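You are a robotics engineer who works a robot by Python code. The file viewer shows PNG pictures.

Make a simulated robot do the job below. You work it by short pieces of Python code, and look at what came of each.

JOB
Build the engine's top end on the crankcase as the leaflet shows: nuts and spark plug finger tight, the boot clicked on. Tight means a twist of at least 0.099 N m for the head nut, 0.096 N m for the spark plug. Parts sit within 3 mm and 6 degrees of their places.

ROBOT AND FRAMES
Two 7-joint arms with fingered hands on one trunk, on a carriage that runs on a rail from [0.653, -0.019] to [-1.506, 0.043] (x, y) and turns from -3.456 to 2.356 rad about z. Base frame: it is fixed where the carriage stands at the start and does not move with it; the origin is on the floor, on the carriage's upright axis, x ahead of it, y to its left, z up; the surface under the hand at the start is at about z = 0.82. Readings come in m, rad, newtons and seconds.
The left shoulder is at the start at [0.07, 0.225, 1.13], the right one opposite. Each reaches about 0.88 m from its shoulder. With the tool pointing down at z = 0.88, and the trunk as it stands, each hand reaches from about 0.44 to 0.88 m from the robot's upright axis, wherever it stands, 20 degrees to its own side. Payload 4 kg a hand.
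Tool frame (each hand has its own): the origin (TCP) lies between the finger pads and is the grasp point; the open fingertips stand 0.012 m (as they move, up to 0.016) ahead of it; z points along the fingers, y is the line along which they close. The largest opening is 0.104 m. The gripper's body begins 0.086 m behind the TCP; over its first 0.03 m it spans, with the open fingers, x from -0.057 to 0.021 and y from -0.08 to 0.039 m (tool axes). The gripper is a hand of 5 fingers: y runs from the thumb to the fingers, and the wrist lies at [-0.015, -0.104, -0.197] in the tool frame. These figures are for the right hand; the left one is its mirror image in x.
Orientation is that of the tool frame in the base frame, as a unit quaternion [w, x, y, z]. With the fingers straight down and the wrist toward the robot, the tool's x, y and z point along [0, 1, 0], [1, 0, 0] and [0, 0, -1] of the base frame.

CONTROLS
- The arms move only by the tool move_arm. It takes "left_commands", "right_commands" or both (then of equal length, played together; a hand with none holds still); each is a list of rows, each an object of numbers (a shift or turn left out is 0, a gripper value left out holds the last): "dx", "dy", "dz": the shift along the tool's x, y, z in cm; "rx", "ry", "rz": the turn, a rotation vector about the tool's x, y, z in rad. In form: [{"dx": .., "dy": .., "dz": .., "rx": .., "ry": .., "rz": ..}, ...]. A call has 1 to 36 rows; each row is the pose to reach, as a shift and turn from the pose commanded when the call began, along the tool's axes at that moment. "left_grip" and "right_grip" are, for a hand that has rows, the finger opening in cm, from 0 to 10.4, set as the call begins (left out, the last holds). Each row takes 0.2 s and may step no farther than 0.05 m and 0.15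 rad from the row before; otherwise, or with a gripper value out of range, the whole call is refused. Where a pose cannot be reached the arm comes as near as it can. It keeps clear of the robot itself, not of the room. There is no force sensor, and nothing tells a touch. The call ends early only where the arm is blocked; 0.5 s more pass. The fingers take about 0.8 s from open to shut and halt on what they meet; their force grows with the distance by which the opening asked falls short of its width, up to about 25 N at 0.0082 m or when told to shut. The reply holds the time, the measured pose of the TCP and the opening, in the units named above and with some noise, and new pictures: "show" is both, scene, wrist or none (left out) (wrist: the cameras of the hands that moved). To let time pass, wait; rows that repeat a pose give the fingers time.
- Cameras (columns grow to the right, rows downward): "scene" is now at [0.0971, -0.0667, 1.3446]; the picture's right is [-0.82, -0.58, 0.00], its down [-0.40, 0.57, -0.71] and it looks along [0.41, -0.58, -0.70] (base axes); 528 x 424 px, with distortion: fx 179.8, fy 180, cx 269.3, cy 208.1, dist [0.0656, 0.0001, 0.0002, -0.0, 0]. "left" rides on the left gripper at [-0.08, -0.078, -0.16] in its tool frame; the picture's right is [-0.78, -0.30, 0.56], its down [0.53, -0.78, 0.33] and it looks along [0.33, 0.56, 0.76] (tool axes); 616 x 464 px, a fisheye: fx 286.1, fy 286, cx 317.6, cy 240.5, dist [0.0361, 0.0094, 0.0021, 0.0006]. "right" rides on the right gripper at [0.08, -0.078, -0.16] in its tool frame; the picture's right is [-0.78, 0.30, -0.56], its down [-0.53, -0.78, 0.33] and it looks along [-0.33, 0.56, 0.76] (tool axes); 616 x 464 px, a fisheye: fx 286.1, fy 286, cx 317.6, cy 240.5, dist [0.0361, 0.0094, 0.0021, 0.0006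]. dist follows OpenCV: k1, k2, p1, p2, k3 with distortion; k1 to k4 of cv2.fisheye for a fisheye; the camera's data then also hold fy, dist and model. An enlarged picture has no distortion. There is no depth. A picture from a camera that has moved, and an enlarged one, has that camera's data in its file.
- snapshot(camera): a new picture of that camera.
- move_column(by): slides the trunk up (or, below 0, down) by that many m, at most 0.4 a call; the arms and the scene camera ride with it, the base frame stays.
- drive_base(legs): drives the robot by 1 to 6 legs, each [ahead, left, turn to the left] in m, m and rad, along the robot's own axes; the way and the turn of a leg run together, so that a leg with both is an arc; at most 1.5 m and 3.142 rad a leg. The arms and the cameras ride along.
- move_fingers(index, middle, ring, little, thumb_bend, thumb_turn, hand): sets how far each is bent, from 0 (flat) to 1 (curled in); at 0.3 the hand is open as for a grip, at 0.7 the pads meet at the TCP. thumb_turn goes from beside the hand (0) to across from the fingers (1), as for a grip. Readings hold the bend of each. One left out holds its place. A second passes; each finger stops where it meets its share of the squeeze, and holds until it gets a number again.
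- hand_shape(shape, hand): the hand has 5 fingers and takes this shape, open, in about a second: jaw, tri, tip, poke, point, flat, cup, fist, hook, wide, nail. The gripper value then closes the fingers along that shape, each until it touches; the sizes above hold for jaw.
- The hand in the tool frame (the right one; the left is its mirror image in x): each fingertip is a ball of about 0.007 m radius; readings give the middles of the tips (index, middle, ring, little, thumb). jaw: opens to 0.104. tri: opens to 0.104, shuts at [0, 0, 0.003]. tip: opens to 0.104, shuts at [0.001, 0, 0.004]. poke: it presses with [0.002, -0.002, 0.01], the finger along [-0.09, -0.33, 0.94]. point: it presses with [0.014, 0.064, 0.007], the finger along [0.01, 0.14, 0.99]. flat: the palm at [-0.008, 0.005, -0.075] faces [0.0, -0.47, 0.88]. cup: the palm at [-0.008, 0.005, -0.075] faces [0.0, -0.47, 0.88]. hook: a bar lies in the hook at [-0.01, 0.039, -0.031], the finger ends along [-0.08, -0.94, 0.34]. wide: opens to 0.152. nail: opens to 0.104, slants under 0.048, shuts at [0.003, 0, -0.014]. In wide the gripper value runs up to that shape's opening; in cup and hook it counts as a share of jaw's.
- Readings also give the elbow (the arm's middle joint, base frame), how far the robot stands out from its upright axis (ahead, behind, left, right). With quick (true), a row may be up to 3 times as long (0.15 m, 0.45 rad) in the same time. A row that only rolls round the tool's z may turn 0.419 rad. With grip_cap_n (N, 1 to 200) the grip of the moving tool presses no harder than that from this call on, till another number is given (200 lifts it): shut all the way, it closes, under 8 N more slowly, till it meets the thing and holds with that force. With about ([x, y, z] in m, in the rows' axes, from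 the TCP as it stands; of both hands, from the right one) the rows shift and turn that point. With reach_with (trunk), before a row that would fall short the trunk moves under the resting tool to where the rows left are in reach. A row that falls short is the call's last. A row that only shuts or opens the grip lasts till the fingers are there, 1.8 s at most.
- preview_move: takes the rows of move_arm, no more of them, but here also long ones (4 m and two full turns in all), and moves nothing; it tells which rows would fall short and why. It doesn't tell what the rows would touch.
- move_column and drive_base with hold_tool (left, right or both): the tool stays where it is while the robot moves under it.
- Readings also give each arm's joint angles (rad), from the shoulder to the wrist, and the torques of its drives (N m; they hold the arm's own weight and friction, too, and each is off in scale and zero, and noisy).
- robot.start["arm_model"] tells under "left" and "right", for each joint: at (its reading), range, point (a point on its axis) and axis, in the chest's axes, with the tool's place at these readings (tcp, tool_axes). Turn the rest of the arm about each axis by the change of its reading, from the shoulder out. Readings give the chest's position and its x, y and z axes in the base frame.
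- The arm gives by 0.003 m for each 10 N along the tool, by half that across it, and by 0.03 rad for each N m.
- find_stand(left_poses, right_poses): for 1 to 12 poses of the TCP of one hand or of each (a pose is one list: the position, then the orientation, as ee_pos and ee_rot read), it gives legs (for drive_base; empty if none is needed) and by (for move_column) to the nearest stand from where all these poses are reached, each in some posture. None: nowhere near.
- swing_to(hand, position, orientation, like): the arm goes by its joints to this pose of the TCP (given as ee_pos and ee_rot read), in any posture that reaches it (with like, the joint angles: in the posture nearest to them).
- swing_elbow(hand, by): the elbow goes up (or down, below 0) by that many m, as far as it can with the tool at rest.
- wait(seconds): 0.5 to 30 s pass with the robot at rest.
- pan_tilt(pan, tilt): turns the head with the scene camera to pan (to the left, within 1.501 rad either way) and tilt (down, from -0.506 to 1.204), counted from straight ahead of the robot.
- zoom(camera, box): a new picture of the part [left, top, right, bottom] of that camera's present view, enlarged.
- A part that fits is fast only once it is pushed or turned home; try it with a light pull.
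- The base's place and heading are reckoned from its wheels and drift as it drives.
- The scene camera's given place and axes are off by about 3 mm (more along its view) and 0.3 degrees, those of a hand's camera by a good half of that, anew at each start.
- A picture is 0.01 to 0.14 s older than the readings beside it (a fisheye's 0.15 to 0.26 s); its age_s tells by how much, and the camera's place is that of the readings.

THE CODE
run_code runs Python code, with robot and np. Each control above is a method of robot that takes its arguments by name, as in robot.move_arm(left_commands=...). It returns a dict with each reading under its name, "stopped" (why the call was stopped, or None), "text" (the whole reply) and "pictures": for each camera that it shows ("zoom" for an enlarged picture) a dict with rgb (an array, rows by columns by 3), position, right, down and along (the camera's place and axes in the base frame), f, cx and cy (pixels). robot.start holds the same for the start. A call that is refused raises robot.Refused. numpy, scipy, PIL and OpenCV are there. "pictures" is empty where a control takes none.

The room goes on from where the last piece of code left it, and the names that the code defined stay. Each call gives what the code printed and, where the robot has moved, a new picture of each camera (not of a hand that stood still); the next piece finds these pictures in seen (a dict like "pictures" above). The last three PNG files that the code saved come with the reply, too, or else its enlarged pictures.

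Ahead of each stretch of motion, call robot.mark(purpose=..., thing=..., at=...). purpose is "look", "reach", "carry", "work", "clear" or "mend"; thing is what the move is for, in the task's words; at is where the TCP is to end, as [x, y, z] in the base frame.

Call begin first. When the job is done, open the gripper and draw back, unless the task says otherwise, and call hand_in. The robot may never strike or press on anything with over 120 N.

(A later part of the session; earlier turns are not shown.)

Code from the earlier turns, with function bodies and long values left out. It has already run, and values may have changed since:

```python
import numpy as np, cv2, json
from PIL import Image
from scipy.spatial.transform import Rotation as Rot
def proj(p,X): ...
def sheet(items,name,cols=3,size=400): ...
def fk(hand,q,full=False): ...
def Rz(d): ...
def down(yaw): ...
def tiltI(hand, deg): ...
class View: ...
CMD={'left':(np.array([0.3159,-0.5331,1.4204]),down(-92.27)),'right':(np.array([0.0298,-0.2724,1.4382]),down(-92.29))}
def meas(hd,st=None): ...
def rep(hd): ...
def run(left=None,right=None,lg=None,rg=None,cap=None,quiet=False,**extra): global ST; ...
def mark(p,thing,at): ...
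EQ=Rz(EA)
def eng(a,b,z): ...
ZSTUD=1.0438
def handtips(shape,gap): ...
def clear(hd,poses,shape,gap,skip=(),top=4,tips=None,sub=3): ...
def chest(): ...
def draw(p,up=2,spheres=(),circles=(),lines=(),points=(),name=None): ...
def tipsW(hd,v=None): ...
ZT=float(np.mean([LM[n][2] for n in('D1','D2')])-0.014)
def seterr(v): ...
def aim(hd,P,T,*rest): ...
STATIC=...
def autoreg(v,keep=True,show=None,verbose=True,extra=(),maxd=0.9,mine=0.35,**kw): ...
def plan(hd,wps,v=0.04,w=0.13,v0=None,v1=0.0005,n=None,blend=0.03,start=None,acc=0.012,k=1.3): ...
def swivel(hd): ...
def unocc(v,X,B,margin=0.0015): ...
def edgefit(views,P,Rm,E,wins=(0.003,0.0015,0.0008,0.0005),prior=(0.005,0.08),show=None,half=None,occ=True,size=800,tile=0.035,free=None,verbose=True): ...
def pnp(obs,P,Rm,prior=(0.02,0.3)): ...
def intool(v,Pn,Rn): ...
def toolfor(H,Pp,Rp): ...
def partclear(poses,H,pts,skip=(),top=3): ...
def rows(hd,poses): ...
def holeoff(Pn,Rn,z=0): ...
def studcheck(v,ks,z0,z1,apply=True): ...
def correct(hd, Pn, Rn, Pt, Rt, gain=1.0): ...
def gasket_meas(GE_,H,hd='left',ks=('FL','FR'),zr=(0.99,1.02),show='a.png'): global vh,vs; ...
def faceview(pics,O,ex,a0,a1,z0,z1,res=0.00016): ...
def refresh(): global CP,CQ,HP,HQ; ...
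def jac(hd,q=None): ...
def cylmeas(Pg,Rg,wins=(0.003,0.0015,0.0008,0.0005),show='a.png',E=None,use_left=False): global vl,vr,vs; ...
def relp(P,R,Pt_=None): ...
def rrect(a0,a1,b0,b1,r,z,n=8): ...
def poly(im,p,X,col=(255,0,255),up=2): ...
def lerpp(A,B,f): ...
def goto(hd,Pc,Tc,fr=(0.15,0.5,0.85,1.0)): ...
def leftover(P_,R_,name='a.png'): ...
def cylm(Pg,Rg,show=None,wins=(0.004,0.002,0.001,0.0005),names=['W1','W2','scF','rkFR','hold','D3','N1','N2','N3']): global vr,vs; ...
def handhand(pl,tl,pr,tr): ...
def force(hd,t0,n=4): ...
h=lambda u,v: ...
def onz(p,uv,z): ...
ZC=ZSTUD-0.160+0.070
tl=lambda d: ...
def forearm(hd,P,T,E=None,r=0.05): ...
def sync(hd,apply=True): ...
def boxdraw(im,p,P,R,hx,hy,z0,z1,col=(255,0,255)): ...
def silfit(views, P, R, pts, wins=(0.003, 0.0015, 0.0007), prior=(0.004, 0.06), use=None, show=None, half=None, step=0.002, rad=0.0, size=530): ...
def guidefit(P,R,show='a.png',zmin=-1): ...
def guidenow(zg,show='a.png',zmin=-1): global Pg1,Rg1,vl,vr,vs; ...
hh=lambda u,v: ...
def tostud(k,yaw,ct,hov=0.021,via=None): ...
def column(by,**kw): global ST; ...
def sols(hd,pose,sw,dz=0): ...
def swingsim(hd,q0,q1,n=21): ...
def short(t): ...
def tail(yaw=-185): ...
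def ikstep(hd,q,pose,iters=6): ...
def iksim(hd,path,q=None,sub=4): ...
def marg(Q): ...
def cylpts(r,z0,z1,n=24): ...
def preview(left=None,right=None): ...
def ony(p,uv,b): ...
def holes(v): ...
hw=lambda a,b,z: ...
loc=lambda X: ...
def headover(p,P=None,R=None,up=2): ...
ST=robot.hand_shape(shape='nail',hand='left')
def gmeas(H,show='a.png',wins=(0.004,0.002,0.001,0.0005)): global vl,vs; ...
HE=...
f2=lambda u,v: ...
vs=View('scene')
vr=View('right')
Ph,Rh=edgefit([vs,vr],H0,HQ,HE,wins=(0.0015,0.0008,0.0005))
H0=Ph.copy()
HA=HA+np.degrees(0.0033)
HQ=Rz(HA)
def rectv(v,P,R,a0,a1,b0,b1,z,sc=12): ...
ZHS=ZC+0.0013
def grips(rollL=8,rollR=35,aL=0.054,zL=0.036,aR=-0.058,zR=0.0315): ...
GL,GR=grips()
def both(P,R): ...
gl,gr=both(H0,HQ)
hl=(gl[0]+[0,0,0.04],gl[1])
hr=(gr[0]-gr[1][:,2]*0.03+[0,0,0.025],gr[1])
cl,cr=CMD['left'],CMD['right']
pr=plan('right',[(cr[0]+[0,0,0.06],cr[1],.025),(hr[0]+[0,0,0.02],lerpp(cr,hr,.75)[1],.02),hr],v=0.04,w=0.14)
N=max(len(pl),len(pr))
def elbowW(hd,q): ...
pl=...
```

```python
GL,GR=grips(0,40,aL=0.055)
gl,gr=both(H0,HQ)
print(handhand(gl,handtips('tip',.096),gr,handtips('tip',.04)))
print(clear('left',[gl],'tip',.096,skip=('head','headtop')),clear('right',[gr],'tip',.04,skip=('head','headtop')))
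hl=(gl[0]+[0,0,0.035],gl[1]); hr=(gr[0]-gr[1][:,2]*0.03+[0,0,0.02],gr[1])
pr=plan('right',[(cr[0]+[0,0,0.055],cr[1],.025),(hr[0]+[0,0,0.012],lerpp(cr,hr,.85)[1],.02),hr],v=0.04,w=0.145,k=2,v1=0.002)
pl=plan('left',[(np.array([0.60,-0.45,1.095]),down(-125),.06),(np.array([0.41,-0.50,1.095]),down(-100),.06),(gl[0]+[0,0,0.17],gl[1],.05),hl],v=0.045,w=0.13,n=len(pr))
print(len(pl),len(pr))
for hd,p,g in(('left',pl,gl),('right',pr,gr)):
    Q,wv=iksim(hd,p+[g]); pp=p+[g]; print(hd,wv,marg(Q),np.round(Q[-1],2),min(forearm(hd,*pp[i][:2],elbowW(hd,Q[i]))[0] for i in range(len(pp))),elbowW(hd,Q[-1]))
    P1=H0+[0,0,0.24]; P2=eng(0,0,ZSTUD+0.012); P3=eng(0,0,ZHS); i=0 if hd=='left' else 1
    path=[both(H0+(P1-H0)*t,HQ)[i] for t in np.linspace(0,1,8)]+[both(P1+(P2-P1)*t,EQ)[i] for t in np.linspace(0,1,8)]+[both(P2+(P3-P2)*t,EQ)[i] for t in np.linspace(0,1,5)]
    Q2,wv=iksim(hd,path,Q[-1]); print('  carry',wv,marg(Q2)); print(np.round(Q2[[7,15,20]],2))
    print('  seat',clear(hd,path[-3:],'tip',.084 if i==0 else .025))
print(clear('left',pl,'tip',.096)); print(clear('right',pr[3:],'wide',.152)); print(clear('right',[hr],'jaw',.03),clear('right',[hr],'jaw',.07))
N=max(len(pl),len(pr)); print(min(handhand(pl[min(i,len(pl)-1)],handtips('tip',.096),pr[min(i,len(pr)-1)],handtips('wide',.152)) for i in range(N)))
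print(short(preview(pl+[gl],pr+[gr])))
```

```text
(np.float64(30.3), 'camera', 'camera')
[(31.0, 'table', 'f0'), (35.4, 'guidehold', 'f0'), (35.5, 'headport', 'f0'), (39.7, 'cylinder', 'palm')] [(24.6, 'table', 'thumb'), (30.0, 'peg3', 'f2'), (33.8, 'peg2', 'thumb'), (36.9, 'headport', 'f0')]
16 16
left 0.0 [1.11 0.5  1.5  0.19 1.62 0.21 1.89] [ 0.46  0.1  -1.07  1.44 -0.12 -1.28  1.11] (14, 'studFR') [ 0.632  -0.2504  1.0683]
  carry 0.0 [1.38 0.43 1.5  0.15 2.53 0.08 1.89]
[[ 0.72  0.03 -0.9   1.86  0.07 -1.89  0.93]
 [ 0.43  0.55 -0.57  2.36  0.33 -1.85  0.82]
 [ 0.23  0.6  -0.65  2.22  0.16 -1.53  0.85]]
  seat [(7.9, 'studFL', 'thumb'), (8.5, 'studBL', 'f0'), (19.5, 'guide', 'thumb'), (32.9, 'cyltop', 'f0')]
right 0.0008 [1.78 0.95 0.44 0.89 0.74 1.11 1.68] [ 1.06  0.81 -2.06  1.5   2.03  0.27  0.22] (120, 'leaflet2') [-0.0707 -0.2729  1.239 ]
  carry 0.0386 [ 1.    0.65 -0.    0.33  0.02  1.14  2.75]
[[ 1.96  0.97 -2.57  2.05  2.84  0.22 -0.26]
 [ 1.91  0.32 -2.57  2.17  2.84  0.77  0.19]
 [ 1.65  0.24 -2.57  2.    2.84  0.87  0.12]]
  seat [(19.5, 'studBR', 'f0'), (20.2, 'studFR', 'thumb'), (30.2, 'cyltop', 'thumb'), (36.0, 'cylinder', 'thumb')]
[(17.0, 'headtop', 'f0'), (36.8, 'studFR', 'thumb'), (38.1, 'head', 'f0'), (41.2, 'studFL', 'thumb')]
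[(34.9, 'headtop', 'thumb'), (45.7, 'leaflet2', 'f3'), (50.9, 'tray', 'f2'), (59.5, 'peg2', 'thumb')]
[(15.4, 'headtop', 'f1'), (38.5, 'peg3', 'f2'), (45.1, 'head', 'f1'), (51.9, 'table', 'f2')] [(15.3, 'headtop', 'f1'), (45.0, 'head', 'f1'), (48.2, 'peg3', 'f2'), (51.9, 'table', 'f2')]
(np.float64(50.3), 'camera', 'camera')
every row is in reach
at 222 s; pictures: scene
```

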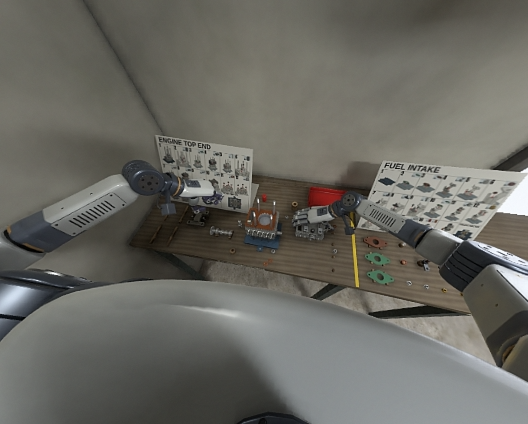

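```python
P,T=meas('left'); W=P+T@np.array([0.015,-0.104,-0.197]); E=np.array(ST['left_elbow'])
p=vs.look(W+(E-W)*0.25,0.16); im=draw(p,2)
for t in (0,0.15,0.3,0.45):
    c=W+(E-W)*t; d=c-vs.o; n=np.cross(d,E-W); n/=np.linalg.norm(n)
    for r,col in((0.035,(0,255,0)),(0.05,(255,0,0))):
        for s in(-1,1):
            u=(proj(p,c+n*r*s)+.5)*2; cv2.circle(im,(int(u[0]),int(u[1])),4,col,-1)
Image.fromarray(im).save('a.png')
for rl,rr in((3,35),(4,34),(5,33),(3,33)):
  for fr in (0.6,0.75):
    GL,GR=grips(rl,rr,aL=0.055); gl,gr=both(H0,HQ)
    hl=(gl[0]+[0,0,0.035],gl[1]); hr=(gr[0]-gr[1][:,2]*0.03+[0,0,0.02],gr[1])
    pr=plan('right',[(cr[0]+[0,0,0.055],cr[1],.025),(hr[0]+[0.01,0,0.015],down(-80)@tiltI('right',rr*fr*0.6),.03),hr],v=0.04,w=0.145,k=2,v1=0.002)
    pl=plan('left',[(np.array([0.60,-0.45,1.095]),down(-125),.06),(np.array([0.41,-0.50,1.095]),down(-100),.06),(gl[0]+[0,0,0.17],gl[1],.05),hl],v=0.045,w=0.13,n=len(pr))
    print(rl,rr,fr,len(pr),handhand(gl,handtips('tip',.096),gr,handtips('tip',.04)))
    for hd,p,g in(('left',pl,gl),('right',pr,gr)):
        Q,wv=iksim(hd,p+[g]); pp=p+[g]; print('  ',hd,wv,np.round(Q[-1],2),min(forearm(hd,*pp[i][:2],elbowW(hd,Q[i]))[0] for i in range(len(pp))),end=' ')
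        i=0 if hd=='left' else 1
        path=[both(H0+(P1-H0)*t,HQ)[i] for t in np.linspace(0,1,8)]+[both(P1+(P2-P1)*t,EQ)[i] for t in np.linspace(0,1,8)]+[both(P2+(P3-P2)*t,EQ)[i] for t in np.linspace(0,1,5)]
        Q2,wv=iksim(hd,path,Q[-1]); print('  carry',wv,marg(Q2))
```

```text
3 35 0.6 17 (np.float64(23.4), 'camera', 'camera')
   left 0.0 [ 0.44  0.12 -1.04  1.46 -0.11 -1.23  1.11] (9, 'studFR')   carry 0.0 [1.34 0.45 1.53 0.15 2.5  0.12 1.89]
   right 0.0 [ 0.43  0.81 -1.09  1.55  0.72 -0.3   0.99] (119, 'leaflet2')   carry 0.0 [1.58 0.91 1.42 0.3  1.92 0.74 1.47]
3 35 0.75 17 (np.float64(23.4), 'camera', 'camera')
   left 0.0 [ 0.44  0.12 -1.04  1.46 -0.11 -1.23  1.11] (9, 'studFR')   carry 0.0 [1.34 0.45 1.53 0.15 2.5  0.12 1.89]
   right 0.0 [ 0.43  0.81 -1.09  1.55  0.72 -0.3   0.99] (119, 'leaflet2')   carry 0.0 [1.58 0.91 1.42 0.3  1.92 0.74 1.47]
4 34 0.6 17 (np.float64(23.2), 'camera', 'camera')
   left 0.0 [ 0.43  0.12 -1.03  1.47 -0.1  -1.21  1.11] (8, 'studFR')   carry 0.0 [1.33 0.45 1.54 0.14 2.48 0.13 1.89]
   right 0.0 [ 0.42  0.81 -1.07  1.56  0.69 -0.32  1.01] (119, 'leaflet2')   carry 0.0 [1.57 0.91 1.41 0.3  1.94 0.72 1.47]
4 34 0.75 17 (np.float64(23.2), 'camera', 'camera')
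   left 0.0 [ 0.43  0.12 -1.03  1.47 -0.1  -1.21  1.11] (8, 'studFR')   carry 0.0 [1.33 0.45 1.54 0.14 2.48 0.13 1.89]
   right 0.0 [ 0.42  0.81 -1.08  1.56  0.69 -0.32  1.01] (119, 'leaflet2')   carry 0.0 [1.57 0.91 1.41 0.3  1.94 0.72 1.47]
5 33 0.6 17 (np.float64(23.0), 'camera', 'camera')
   left 0.0 [ 0.42  0.13 -1.02  1.48 -0.1  -1.2   1.11] (6, 'studFR')   carry 0.0 [1.32 0.46 1.55 0.14 2.47 0.15 1.89]
   right 0.0 [ 0.42  0.8  -1.07  1.57  0.66 -0.35  1.02] (119, 'leaflet2')   carry 0.0 [1.57 0.9  1.4  0.29 1.95 0.69 1.47]
5 33 0.75 17 (np.float64(23.0), 'camera', 'camera')
   left 0.0 [ 0.42  0.13 -1.02  1.48 -0.1  -1.2   1.11] (6, 'studFR')   carry 0.0 [1.32 0.46 1.55 0.14 2.47 0.15 1.89]
   right 0.0 [ 0.42  0.81 -1.07  1.57  0.66 -0.35  1.03] (119, 'leaflet2')   carry 0.0 [1.57 0.9  1.4  0.29 1.95 0.7  1.47]
3 33 0.6 17 (np.float64(17.1), 'camera', 'camera')
   left 0.0 [ 0.44  0.12 -1.04  1.46 -0.11 -1.23  1.11] (9, 'studFR')   carry 0.0 [1.34 0.45 1.53 0.15 2.5  0.12 1.89]
   right 0.0 [ 0.42  0.8  -1.07  1.57  0.66 -0.35  1.02] (119, 'leaflet2')   carry 0.0 [1.57 0.9  1.4  0.29 1.95 0.69 1.47]
3 33 0.75 17 (np.float64(17.1), 'camera', 'camera')
   left 0.0 [ 0.44  0.12 -1.04  1.46 -0.11 -1.23  1.11] (9, 'studFR')   carry 0.0 [1.34 0.45 1.53 0.15 2.5  0.12 1.89]
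   right 0.0 [ 0.42  0.81 -1.07  1.57  0.66 -0.35  1.03] (119, 'leaflet2')   carry 0.0 [1.57 0.9  1.4  0.29 1.95 0.7  1.47]
at 222 s; pictures: a.png
```

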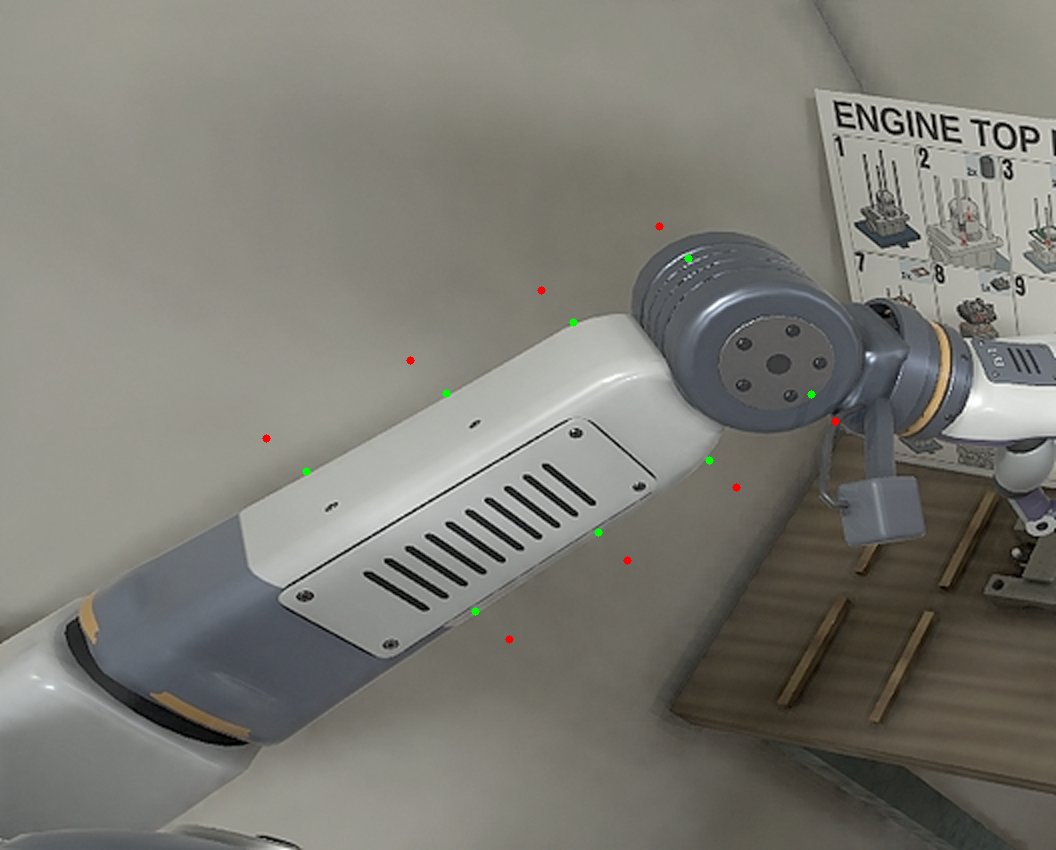

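```python
GL,GR=grips(5,35,aL=0.055); gl,gr=both(H0,HQ)
hl=(gl[0]+[0,0,0.035],gl[1]); hr=(gr[0]-gr[1][:,2]*0.025+[0,0,0.02],gr[1])
pr=plan('right',[(cr[0]+[0,0,0.055],cr[1],.025),(hr[0]+[0.01,0,0.015],down(-80)@tiltI('right',18),.03),hr],v=0.04,w=0.145,k=2,v1=0.002)
pl=plan('left',[(np.array([0.60,-0.45,1.095]),down(-125),.06),(np.array([0.41,-0.50,1.095]),down(-100),.06),(gl[0]+[0,0,0.17],gl[1],.05),hl],v=0.045,w=0.13,n=len(pr))
print(clear('right',[hr],'jaw',.03),clear('right',pr[3:],'wide',.152))
t=short(preview(pl+[gl],pr+[gr])); print(t)
if t.startswith('every'):
    mark('mend','cylinder head',hr[0])
    run(left=pl,right=pr,lg=9.6)
    ST=robot.hand_shape(shape='tip',hand='right'); rep('left'); rep('right')
    print(ST['left_fingertips'],ST['right_fingertips'],ST['left_bend'])
```

```text
[(11.1, 'headtop', 'f1'), (38.0, 'peg3', 'f2'), (41.0, 'head', 'f1'), (51.6, 'table', 'f2')] [(34.6, 'headtop', 'f1'), (51.3, 'tray', 'f2'), (52.3, 'leaflet2', 'f3'), (58.6, 'head', 'f1')]
every row is in reach
t 225.3
left at [ 0.3394 -0.5191  0.8953] err mm [-0.5 -0.   0.3] rot mrad [1.1 2.7 3.1] gap 0.094 q [0.483, 0.159, -1.054, 1.576, -0.035, -1.306, 1.134] elbow [0.6519, -0.2572, 1.0723] chest z 1.368
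right at [ 0.2081 -0.5165  0.8929] err mm [ 0.  -0.7 -0.9] rot mrad [ 3.4 -1.   1. ] gap 0.1519 q [0.45, 0.906, -1.063, 1.67, 0.777, -0.36, 0.997] elbow [-0.0865, -0.1695, 1.1708] chest z 1.368
  > left joints allow a turn about the tool's z of: [2.967, -0.698]
  > right joints allow a turn about the tool's z of: [2.793, -0.175]
left at [ 0.3395 -0.5189  0.8955] err mm [-0.4  0.2  0.5] rot mrad [1.1 2.7 3.1] gap 0.094 q [0.483, 0.159, -1.054, 1.576, -0.035, -1.306, 1.134] elbow [0.6519, -0.2572, 1.0723] chest z 1.368
right at [ 0.2075 -0.5161  0.8941] err mm [-0.6 -0.3  0.3] rot mrad [ 3.4 -0.4  1.1] gap 0.0963 q [0.45, 0.908, -1.063, 1.674, 0.777, -0.361, 0.997] elbow [-0.0865, -0.1695, 1.1708] chest z 1.368
[[-0.0003, 0.0556, 0.0037], [0.0096, -0.0025, -0.0468], [0.0248, -0.0069, -0.0555], [0.0368, -0.0076, -0.0619], [0.0005, -0.0566, 0.0032]] [[-0.0004, 0.0561, 0.0028], [-0.0087, -0.0031, -0.0441], [-0.0252, -0.0071, -0.05], [-0.0359, -0.0077, -0.0558], [0.0, -0.0603, 0.0005]] [0.33, 0.93, 0.95, 0.96, 0.34, 0.98]
at 226 s; pictures: scene, right, left
```

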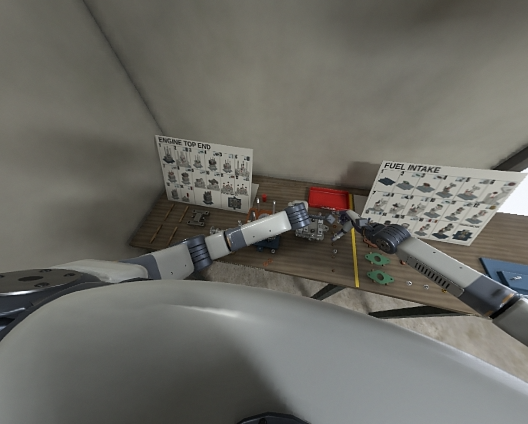

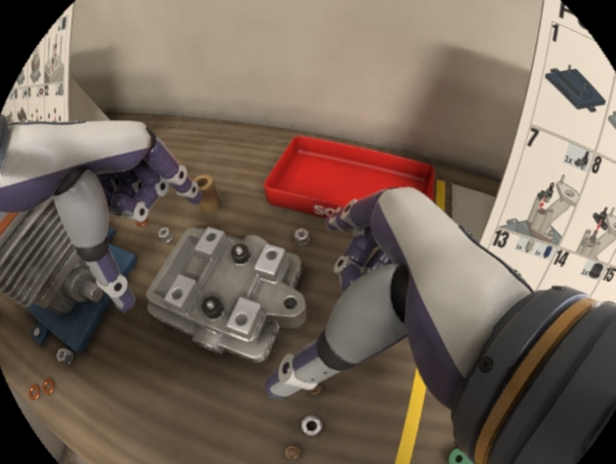

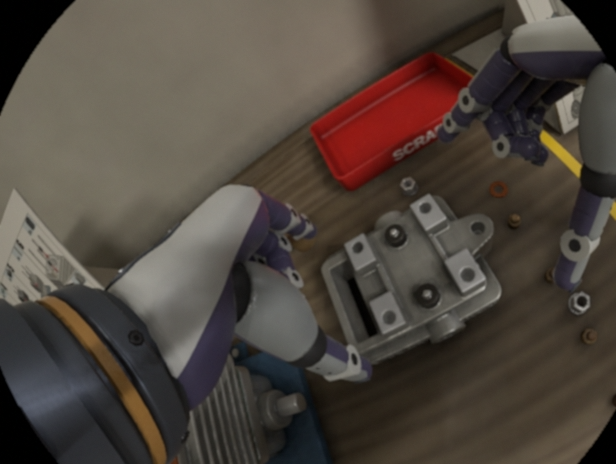

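```python
vl=View('left'); vr=View('right'); vs=View('scene')
for v in (vl,vr): autoreg(v,keep=False,win=.004,mine=.3); seterr(v)
Ph,Rh=edgefit([vl,vr],H0,HQ,HE,wins=(0.0015,0.0008,0.0005),show='a.png'); print(loc(Ph),Rot.from_matrix(Rh@HQ.T).as_rotvec()*1000)
for v in (vl,vr):
    P_,R_=edgefit([v],H0,HQ,HE,wins=(0.0015,0.0008,0.0005)); print(loc(P_),Rot.from_matrix(R_@HQ.T).as_rotvec()*1000)
    print([loc(x) for x in tipsW(v.cam,v)[[0,4]]])
```

```text
left reg [ 0.3  -0.41 -0.72 -0.49  0.11 -0.93] {'W4': 0.2, 'hdFL': 0.05, 'hdBL': 0.06, 'hdBR': 0.02, 'hdFR': 0.12, 'hdP': 0.09, 'N3': 0.07, 'N4': 0.08}
left true [ 0.3392 -0.5181  0.8954] err mm [-0.74  0.95  0.47] rot [4.3 0.6 2.7]
right reg [-1.62 -0.74 -0.25  1.   -0.9  -1.07] {'W1': 0.12, 'W2': 0.07, 'W3': 0.17, 'scF': 0.14, 'hdFL': 0.09, 'hdBL': 0.08, 'hdBR': 0.04, 'hdFR': 0.09, 'hdP': 0.1, 'N1': 0.07, 'N2': 0.14, 'N3': 0.09, 'N4': 0.06}
right true [ 0.2074 -0.5153  0.8948] err mm [-0.66  0.51  1.06] rot [ 3.9 -1.2  0.8]
edges [('left', 222, 0.101), ('right', 223, 0.134)]
[-0.4 -0.2  0.1] [-1.7131  3.781  -2.6796]
edges [('left', 222, 0.086)]
[-0.2 -0.   0.4] [ 0.5628 -1.1509 -2.0724]
[array([ 55.2, -54.7,  72.5]), array([55.7, 57.5, 73.4])]
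edges [('right', 223, 0.121)]
[-0.6 -0.1  0.3] [-2.4103  5.4407 -4.0551]
[array([-74.8, -55.6,  73. ]), array([-75.9,  60.8,  75.6])]
at 226 s; pictures: a.png
```

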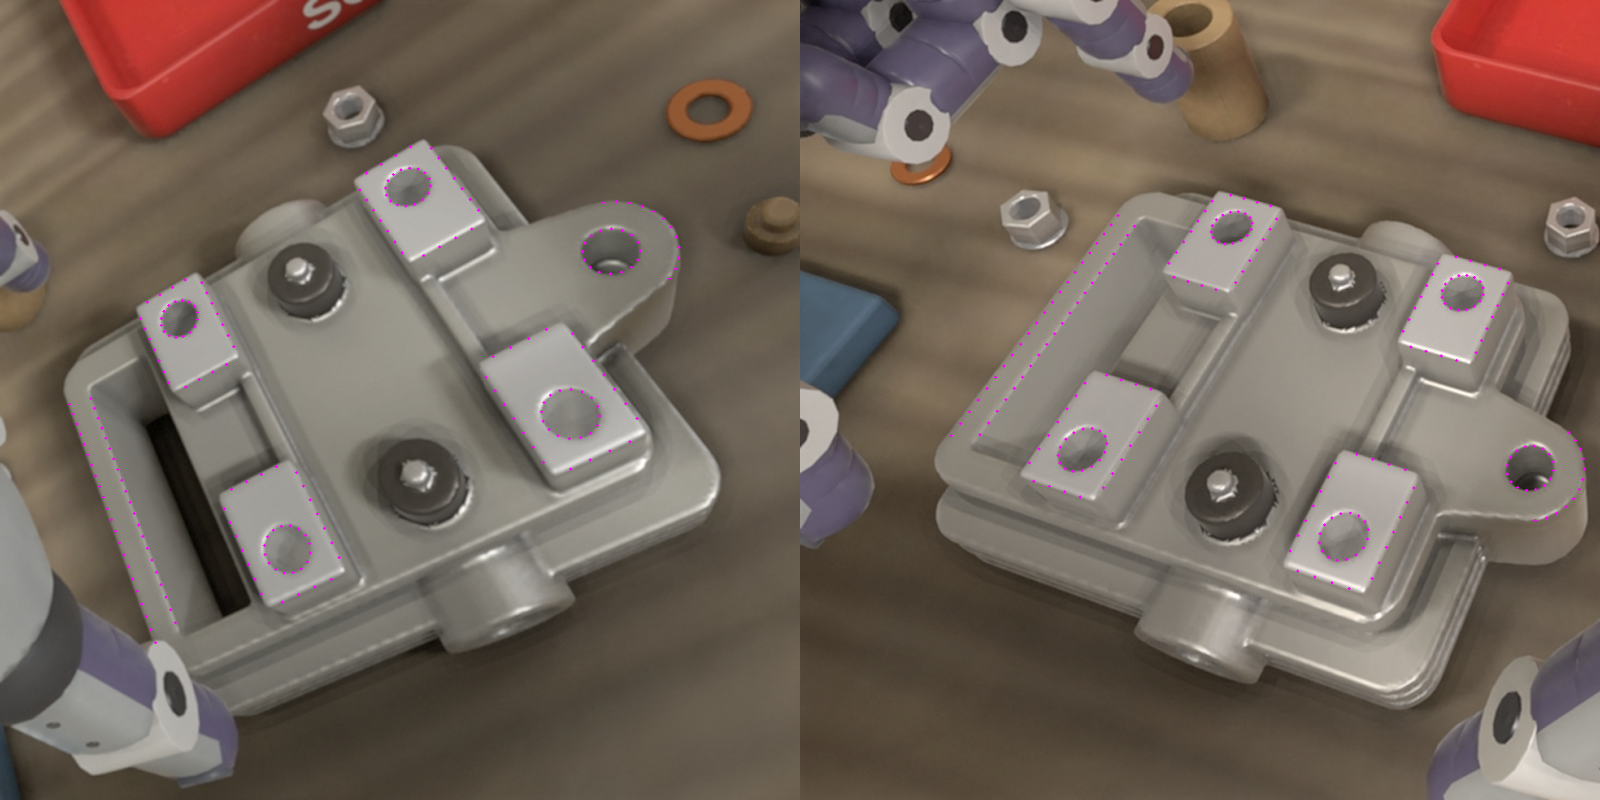

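```python
H0=np.r_[Ph[:2],ZT]; HA=HA-np.degrees(0.0027); HQ=Rz(HA)
gl,gr=both(H0,HQ)
al=aim('left',gl[0],gl[1]); ar=aim('right',gr[0]+[-0.0007,0,0.0008],gr[1])
fr=(0.12,0.35,0.62,0.84,0.96,1.0,1.0)
mark('reach','cylinder head',gr[0])
run(left=goto('left',*al,fr),right=goto('right',*ar,fr),rg=4.0)
vl=View('left'); vr=View('right')
for v in (vl,vr):
    autoreg(v,keep=False,win=.004,mine=.3); print([loc(x) for x in tipsW(v.cam,v)[[0,4]]])
T0L=np.array(ST['left_joint torques']); T0R=np.array(ST['right_joint torques'])
sheet([draw(vr.look(hw(0.055,0,0.036),0.07),1),draw(vl.look(hw(-0.057,0,0.036),0.045),1)],'a.png',2,750)
```

```text
t 228.2
left at [ 0.341  -0.5194  0.8604] err mm [0.8 1.  0.9] rot mrad [-1.   1.4  0.7] gap 0.094 q [0.457, 0.152, -1.073, 1.478, -0.075, -1.196, 1.159] elbow [0.6516, -0.2484, 1.0679] chest z 1.369
right at [ 0.2226 -0.5156  0.8542] err mm [0.7 1.1 1.2] rot mrad [-1.  -2.1 -2.2] gap 0.0412 q [0.424, 0.817, -1.087, 1.557, 0.688, -0.295, 1.028] elbow [-0.0685, -0.1721, 1.147] chest z 1.369
  > left joints allow a turn about the tool's z of: [1.222, -0.698]
  > right joints allow a turn about the tool's z of: [3.316, -0.175]
left reg [-0.42 -0.47 -1.02  0.22  0.17 -0.32] {'W4': 0.09, 'hdFL': 0.05, 'hdBL': 0.01, 'hdBR': 0.01, 'hdFR': 0.09, 'hdP': 0.09, 'N3': 0.05, 'N4': 0.05}
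[array([ 56.4, -54.5,  36.3]), array([57.6, 57.7, 36.1])]
right reg [-1.49 -1.26  0.13 -0.38 -0.8   0.94] {'W2': 0.02, 'scF': 0.13, 'hdFL': 0.06, 'hdBL': 0.07, 'hdBR': 0.03, 'hdFR': 0.05, 'hdP': 0.1, 'N1': 0.07, 'N2': 0.29, 'N3': 0.04, 'N4': 0.06}
[array([-58.8, -27.4,  32.9]), array([-59.6,  26.5,  33.9])]
at 228 s; pictures: scene, right, left, a.png
```

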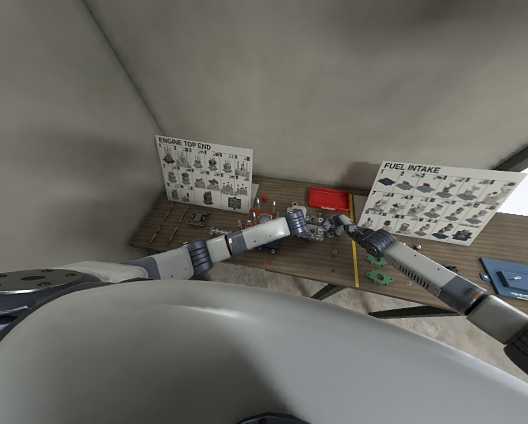

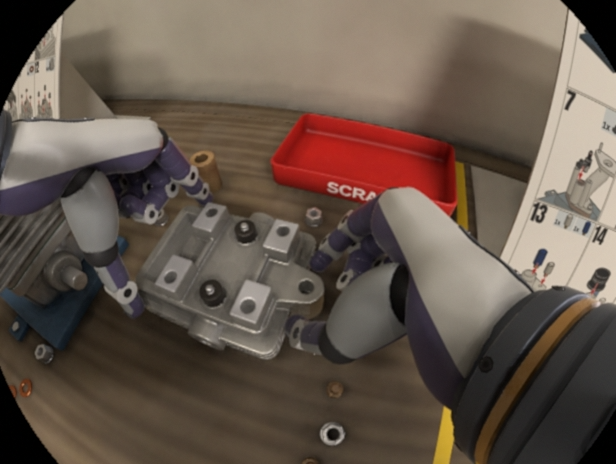

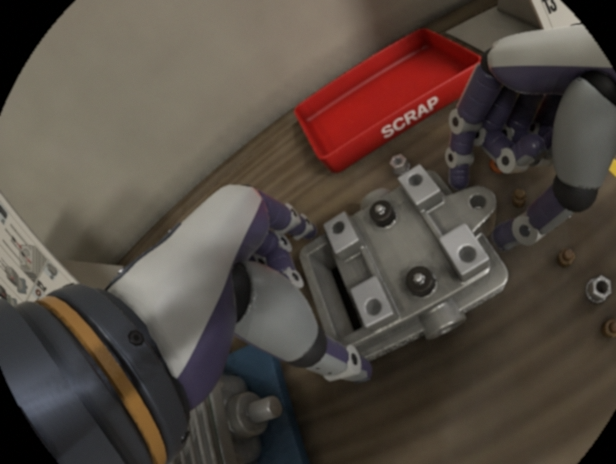

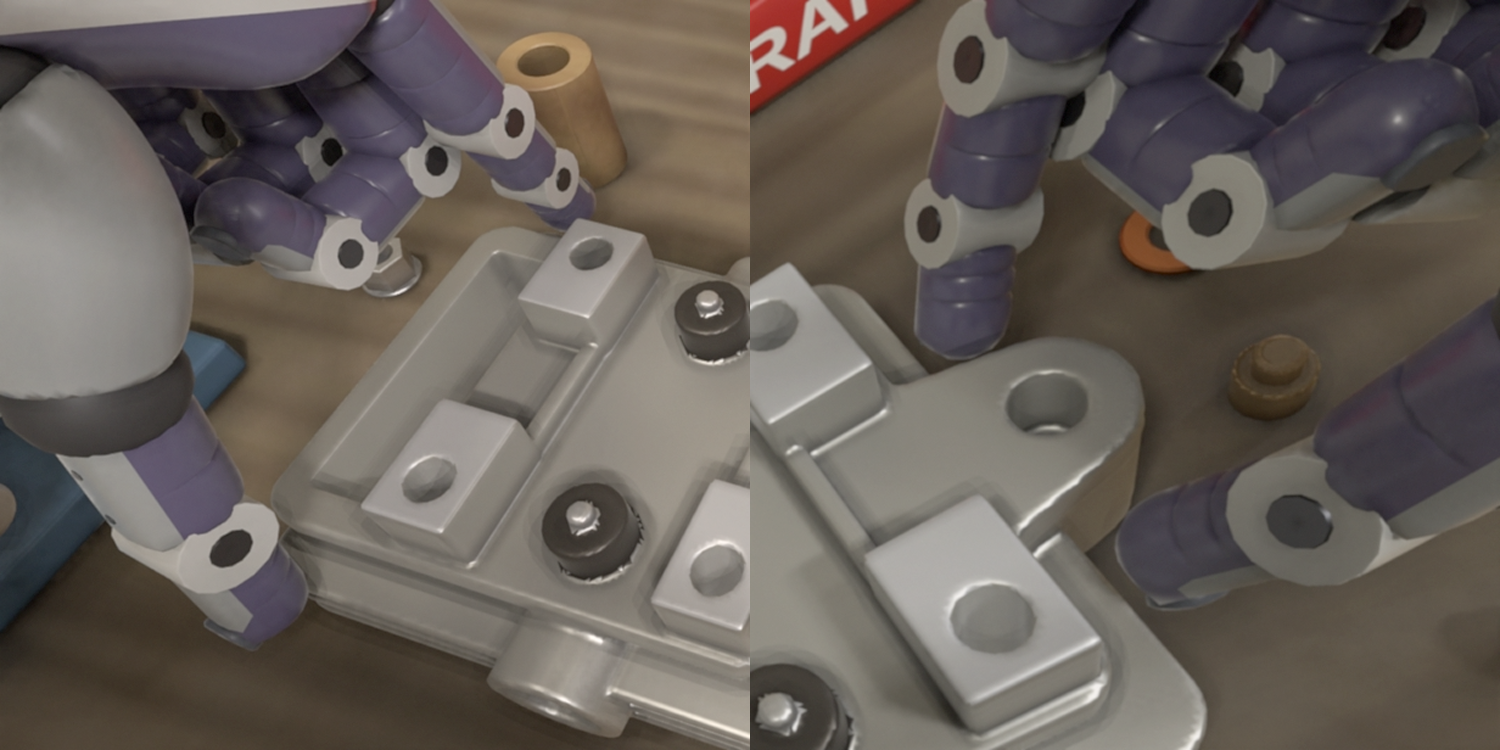

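```python
cl,cr=CMD['left'],CMD['right']
l1=(cl[0]+[-0.0004,-0.0009,0],cl[1]); r1=(cr[0]+[0.0006,0,-0.0005],cr[1])
run(left=[l1]*4,right=[r1]*4,lg=0,rg=0,cap=200)
print(ST['left_fingertips'][0],ST['left_fingertips'][4],ST['right_fingertips'][0],ST['right_fingertips'][4])
def measH(P,R,views=None,show=None,reg=True,wins=(0.003,0.0015,0.0008,0.0005)):
    global vl,vr
    vl=View('left'); vr=View('right')
    if reg:
        for v in (vl,vr): autoreg(v,keep=False,win=.004,mine=.3)
    return edgefit([vl,vr],P,R,HE,wins=wins,show=show)
for k in ('hdFL','hdBL','hdBR','hdFR','hdP'): STATIC.remove(k)
Ph,Rh=measH(H0,HQ); print(loc(Ph),Rot.from_matrix(Rh@HQ.T).as_rotvec()*1000)
for v in (vl,vr): print([loc(x) for x in tipsW(v.cam,v)[[0,4]]])
sheet([draw(vr.look(hw(0.055,0,0.036),0.07),1),draw(vl.look(hw(-0.057,0,0.036),0.045),1)],'a.png',2,750)
```

```text
t 230.5
left at [ 0.3421 -0.5218  0.8582] err mm [ 2.3 -0.5 -1.3] rot mrad [-1.2 -0.6 -3.3] gap 0.0751 q [0.461, 0.154, -1.072, 1.475, -0.07, -1.192, 1.15] elbow [0.6516, -0.2527, 1.0698] chest z 1.369
right at [ 0.2216 -0.5181  0.8545] err mm [-0.9 -1.4  2. ] rot mrad [ 0.2 -2.1 -6.1] gap 0.0118 q [0.426, 0.817, -1.087, 1.552, 0.689, -0.293, 1.026] elbow [-0.0685, -0.1733, 1.1458] chest z 1.369
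  > left joints allow a turn about the tool's z of: [1.222, -0.698]
  > right joints allow a turn about the tool's z of: [3.316, -0.175]
[-0.0005, 0.0445, 0.0037] [0.0062, -0.0463, 0.0017] [0.0025, 0.0029, -0.0006] [-0.0059, 0.0007, -0.0033]
left reg [ 0.13 -0.64  0.5  -0.2  -0.01  0.04] {'N3': 0.01}
right reg [-1.09 -0.42  0.42  1.16 -0.44  1.15] {'W2': 0.33, 'N1': 0.01, 'N2': 0.12, 'N3': 0.07, 'N4': 0.14}
edges [('left', 91, 0.245), ('right', 98, 0.233)]
[ 2.4 -1.9 -1.1] [-30.7026 -13.0993  33.9481]
[array([ 58.2, -45. ,  37.2]), array([65.7, 45.7, 38.3])]
[array([-62.6,  -4.9,  37.9]), array([-71. ,  -2.7,  35.3])]
at 231 s; pictures: scene, right, left, a.png
```

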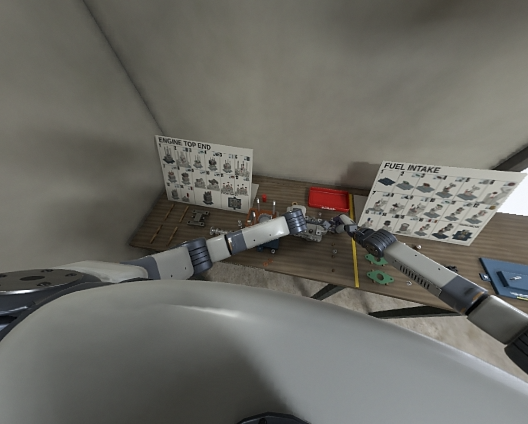

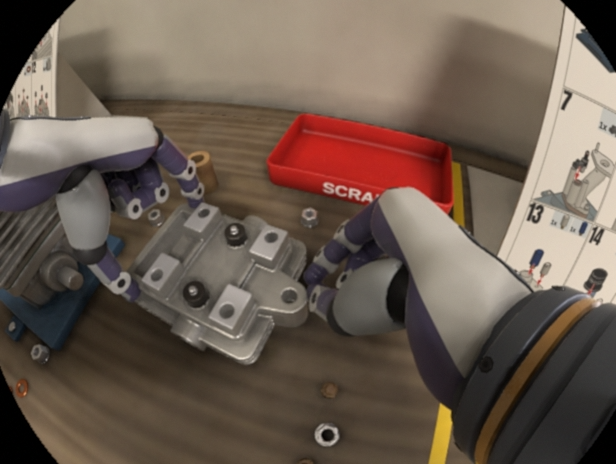

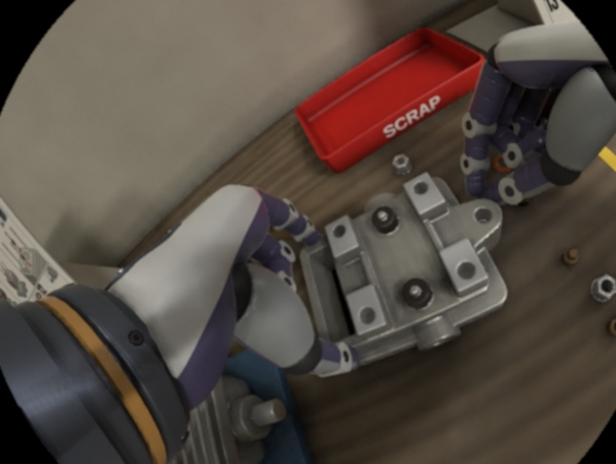

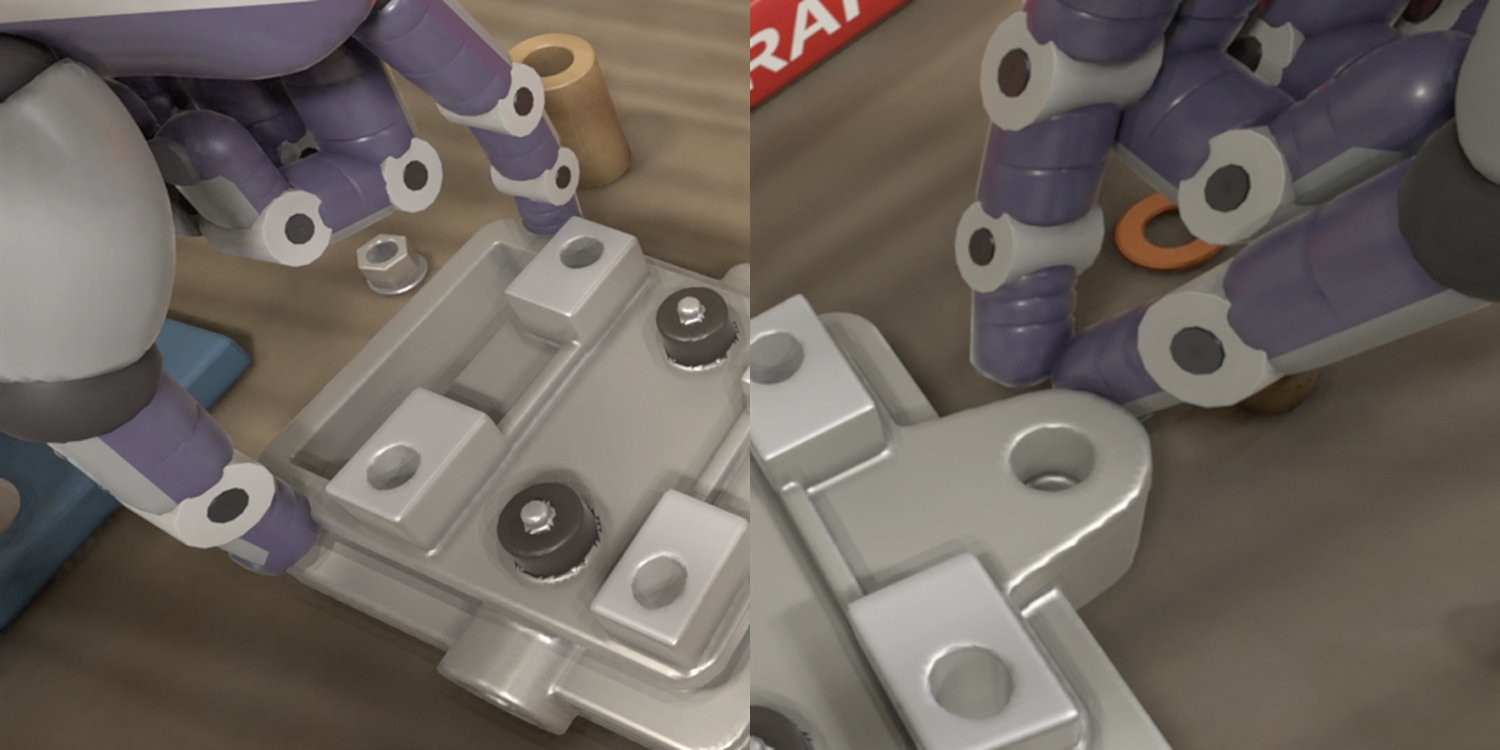

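```python
import linecache
best=None
Ph,Rh=edgefit([vl,vr],H0+HQ@[0.004,0.008,0],Rz(HA-8),HE,wins=(0.004,0.002,0.0008,0.0005),show='a.png',prior=(0.01,0.15)); print(loc(Ph),np.degrees(Rot.from_matrix(Rh@HQ.T).as_rotvec()))
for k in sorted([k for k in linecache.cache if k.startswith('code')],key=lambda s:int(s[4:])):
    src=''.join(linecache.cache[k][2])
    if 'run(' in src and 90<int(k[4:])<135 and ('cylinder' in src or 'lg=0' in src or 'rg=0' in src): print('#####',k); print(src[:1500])
```

```text
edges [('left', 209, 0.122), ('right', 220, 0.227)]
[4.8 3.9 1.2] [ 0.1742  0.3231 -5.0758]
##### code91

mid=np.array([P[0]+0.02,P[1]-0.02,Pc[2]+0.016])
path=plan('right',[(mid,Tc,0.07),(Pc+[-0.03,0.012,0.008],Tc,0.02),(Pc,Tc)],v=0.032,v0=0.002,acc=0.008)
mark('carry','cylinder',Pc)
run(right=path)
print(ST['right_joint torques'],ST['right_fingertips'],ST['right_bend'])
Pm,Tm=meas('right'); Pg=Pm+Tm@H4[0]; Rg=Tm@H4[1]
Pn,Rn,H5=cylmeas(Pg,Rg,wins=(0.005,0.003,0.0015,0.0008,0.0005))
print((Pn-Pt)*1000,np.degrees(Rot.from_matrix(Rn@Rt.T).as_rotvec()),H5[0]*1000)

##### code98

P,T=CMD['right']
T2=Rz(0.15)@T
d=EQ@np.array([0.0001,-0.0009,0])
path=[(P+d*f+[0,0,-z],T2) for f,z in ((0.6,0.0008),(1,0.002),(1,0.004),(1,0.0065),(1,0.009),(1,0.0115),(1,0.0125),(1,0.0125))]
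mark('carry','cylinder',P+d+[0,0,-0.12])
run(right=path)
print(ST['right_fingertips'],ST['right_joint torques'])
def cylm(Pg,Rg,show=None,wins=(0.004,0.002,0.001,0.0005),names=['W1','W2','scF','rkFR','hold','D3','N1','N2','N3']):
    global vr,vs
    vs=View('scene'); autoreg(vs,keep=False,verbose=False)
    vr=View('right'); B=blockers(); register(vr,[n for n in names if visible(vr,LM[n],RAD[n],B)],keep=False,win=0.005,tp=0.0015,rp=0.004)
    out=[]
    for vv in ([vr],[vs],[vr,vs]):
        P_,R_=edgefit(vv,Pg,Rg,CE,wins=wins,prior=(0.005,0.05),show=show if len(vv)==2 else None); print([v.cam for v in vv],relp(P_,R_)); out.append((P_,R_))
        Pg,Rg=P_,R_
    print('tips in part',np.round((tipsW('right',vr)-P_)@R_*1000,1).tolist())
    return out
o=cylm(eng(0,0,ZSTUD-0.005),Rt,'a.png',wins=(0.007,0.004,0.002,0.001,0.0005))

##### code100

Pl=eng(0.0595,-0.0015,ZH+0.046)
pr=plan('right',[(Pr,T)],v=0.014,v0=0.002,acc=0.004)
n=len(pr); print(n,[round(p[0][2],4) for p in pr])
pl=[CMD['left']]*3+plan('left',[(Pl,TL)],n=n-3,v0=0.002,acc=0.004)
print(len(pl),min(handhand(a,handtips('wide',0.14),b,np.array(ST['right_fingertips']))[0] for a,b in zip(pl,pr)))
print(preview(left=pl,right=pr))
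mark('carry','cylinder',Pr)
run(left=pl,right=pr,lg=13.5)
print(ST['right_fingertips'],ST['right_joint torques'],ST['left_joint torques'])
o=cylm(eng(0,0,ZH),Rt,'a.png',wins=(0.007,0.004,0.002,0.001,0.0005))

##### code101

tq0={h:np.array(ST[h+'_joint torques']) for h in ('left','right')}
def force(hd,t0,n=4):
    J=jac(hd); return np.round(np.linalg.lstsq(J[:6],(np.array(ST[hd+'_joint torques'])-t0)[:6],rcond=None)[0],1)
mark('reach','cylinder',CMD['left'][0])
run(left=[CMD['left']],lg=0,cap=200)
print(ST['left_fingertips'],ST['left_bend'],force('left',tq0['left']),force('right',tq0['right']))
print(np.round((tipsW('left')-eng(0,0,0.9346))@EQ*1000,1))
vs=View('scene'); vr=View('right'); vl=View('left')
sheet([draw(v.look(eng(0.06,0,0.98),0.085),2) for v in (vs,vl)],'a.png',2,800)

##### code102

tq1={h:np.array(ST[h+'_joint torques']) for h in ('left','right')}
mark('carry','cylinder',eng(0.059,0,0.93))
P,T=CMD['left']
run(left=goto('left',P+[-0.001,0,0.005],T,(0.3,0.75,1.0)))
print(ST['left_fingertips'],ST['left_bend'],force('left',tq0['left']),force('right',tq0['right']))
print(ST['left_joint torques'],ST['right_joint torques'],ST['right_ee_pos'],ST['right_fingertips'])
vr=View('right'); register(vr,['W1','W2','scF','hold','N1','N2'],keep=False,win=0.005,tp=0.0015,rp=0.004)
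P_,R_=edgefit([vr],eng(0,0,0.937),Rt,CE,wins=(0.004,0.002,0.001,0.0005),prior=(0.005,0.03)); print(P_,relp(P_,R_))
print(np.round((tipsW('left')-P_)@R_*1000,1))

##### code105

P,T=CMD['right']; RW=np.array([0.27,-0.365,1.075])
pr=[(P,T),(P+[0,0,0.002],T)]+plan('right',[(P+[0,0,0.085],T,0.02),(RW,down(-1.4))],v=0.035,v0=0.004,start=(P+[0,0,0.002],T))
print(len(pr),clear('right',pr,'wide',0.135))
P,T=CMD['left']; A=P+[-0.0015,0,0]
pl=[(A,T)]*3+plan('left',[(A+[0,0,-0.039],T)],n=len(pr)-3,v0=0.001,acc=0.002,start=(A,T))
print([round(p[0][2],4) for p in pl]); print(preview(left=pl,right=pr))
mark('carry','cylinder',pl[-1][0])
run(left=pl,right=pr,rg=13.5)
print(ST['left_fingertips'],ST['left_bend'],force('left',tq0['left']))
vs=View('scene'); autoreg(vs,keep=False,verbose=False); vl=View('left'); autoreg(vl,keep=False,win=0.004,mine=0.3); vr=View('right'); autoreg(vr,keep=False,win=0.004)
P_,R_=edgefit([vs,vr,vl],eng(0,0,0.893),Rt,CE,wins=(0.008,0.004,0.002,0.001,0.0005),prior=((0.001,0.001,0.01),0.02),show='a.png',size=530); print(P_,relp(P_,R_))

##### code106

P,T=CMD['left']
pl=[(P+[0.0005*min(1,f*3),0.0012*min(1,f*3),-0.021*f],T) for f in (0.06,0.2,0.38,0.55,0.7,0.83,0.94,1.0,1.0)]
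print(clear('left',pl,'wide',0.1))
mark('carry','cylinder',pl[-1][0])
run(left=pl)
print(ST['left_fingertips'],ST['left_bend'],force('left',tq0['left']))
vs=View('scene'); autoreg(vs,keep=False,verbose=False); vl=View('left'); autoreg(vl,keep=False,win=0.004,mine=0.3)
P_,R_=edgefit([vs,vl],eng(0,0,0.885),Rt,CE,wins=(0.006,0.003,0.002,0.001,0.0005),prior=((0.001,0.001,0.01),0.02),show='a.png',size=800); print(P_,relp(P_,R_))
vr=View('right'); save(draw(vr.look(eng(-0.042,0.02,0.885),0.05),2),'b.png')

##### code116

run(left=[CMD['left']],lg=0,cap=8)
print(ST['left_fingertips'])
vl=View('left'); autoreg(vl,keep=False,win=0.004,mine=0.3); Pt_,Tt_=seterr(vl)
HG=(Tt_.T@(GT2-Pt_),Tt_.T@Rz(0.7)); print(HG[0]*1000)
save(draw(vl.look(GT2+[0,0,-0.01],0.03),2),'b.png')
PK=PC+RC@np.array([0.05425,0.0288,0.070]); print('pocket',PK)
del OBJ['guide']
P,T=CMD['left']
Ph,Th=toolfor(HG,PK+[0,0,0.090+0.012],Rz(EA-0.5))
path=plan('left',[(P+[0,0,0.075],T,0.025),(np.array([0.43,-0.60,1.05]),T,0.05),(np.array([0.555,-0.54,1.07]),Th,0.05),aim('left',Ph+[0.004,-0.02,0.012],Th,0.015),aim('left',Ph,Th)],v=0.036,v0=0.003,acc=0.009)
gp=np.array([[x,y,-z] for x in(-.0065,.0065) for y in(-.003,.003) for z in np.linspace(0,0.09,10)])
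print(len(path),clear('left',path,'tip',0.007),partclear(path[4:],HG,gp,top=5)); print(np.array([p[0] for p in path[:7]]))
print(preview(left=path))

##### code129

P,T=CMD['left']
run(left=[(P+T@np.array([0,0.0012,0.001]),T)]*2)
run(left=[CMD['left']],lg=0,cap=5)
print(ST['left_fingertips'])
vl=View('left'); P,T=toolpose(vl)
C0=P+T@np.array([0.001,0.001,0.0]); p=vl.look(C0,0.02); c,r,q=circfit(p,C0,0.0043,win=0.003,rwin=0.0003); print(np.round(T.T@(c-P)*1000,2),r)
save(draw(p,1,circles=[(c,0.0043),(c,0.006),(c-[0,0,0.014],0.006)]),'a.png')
at 231 s; pictures: a.png
```

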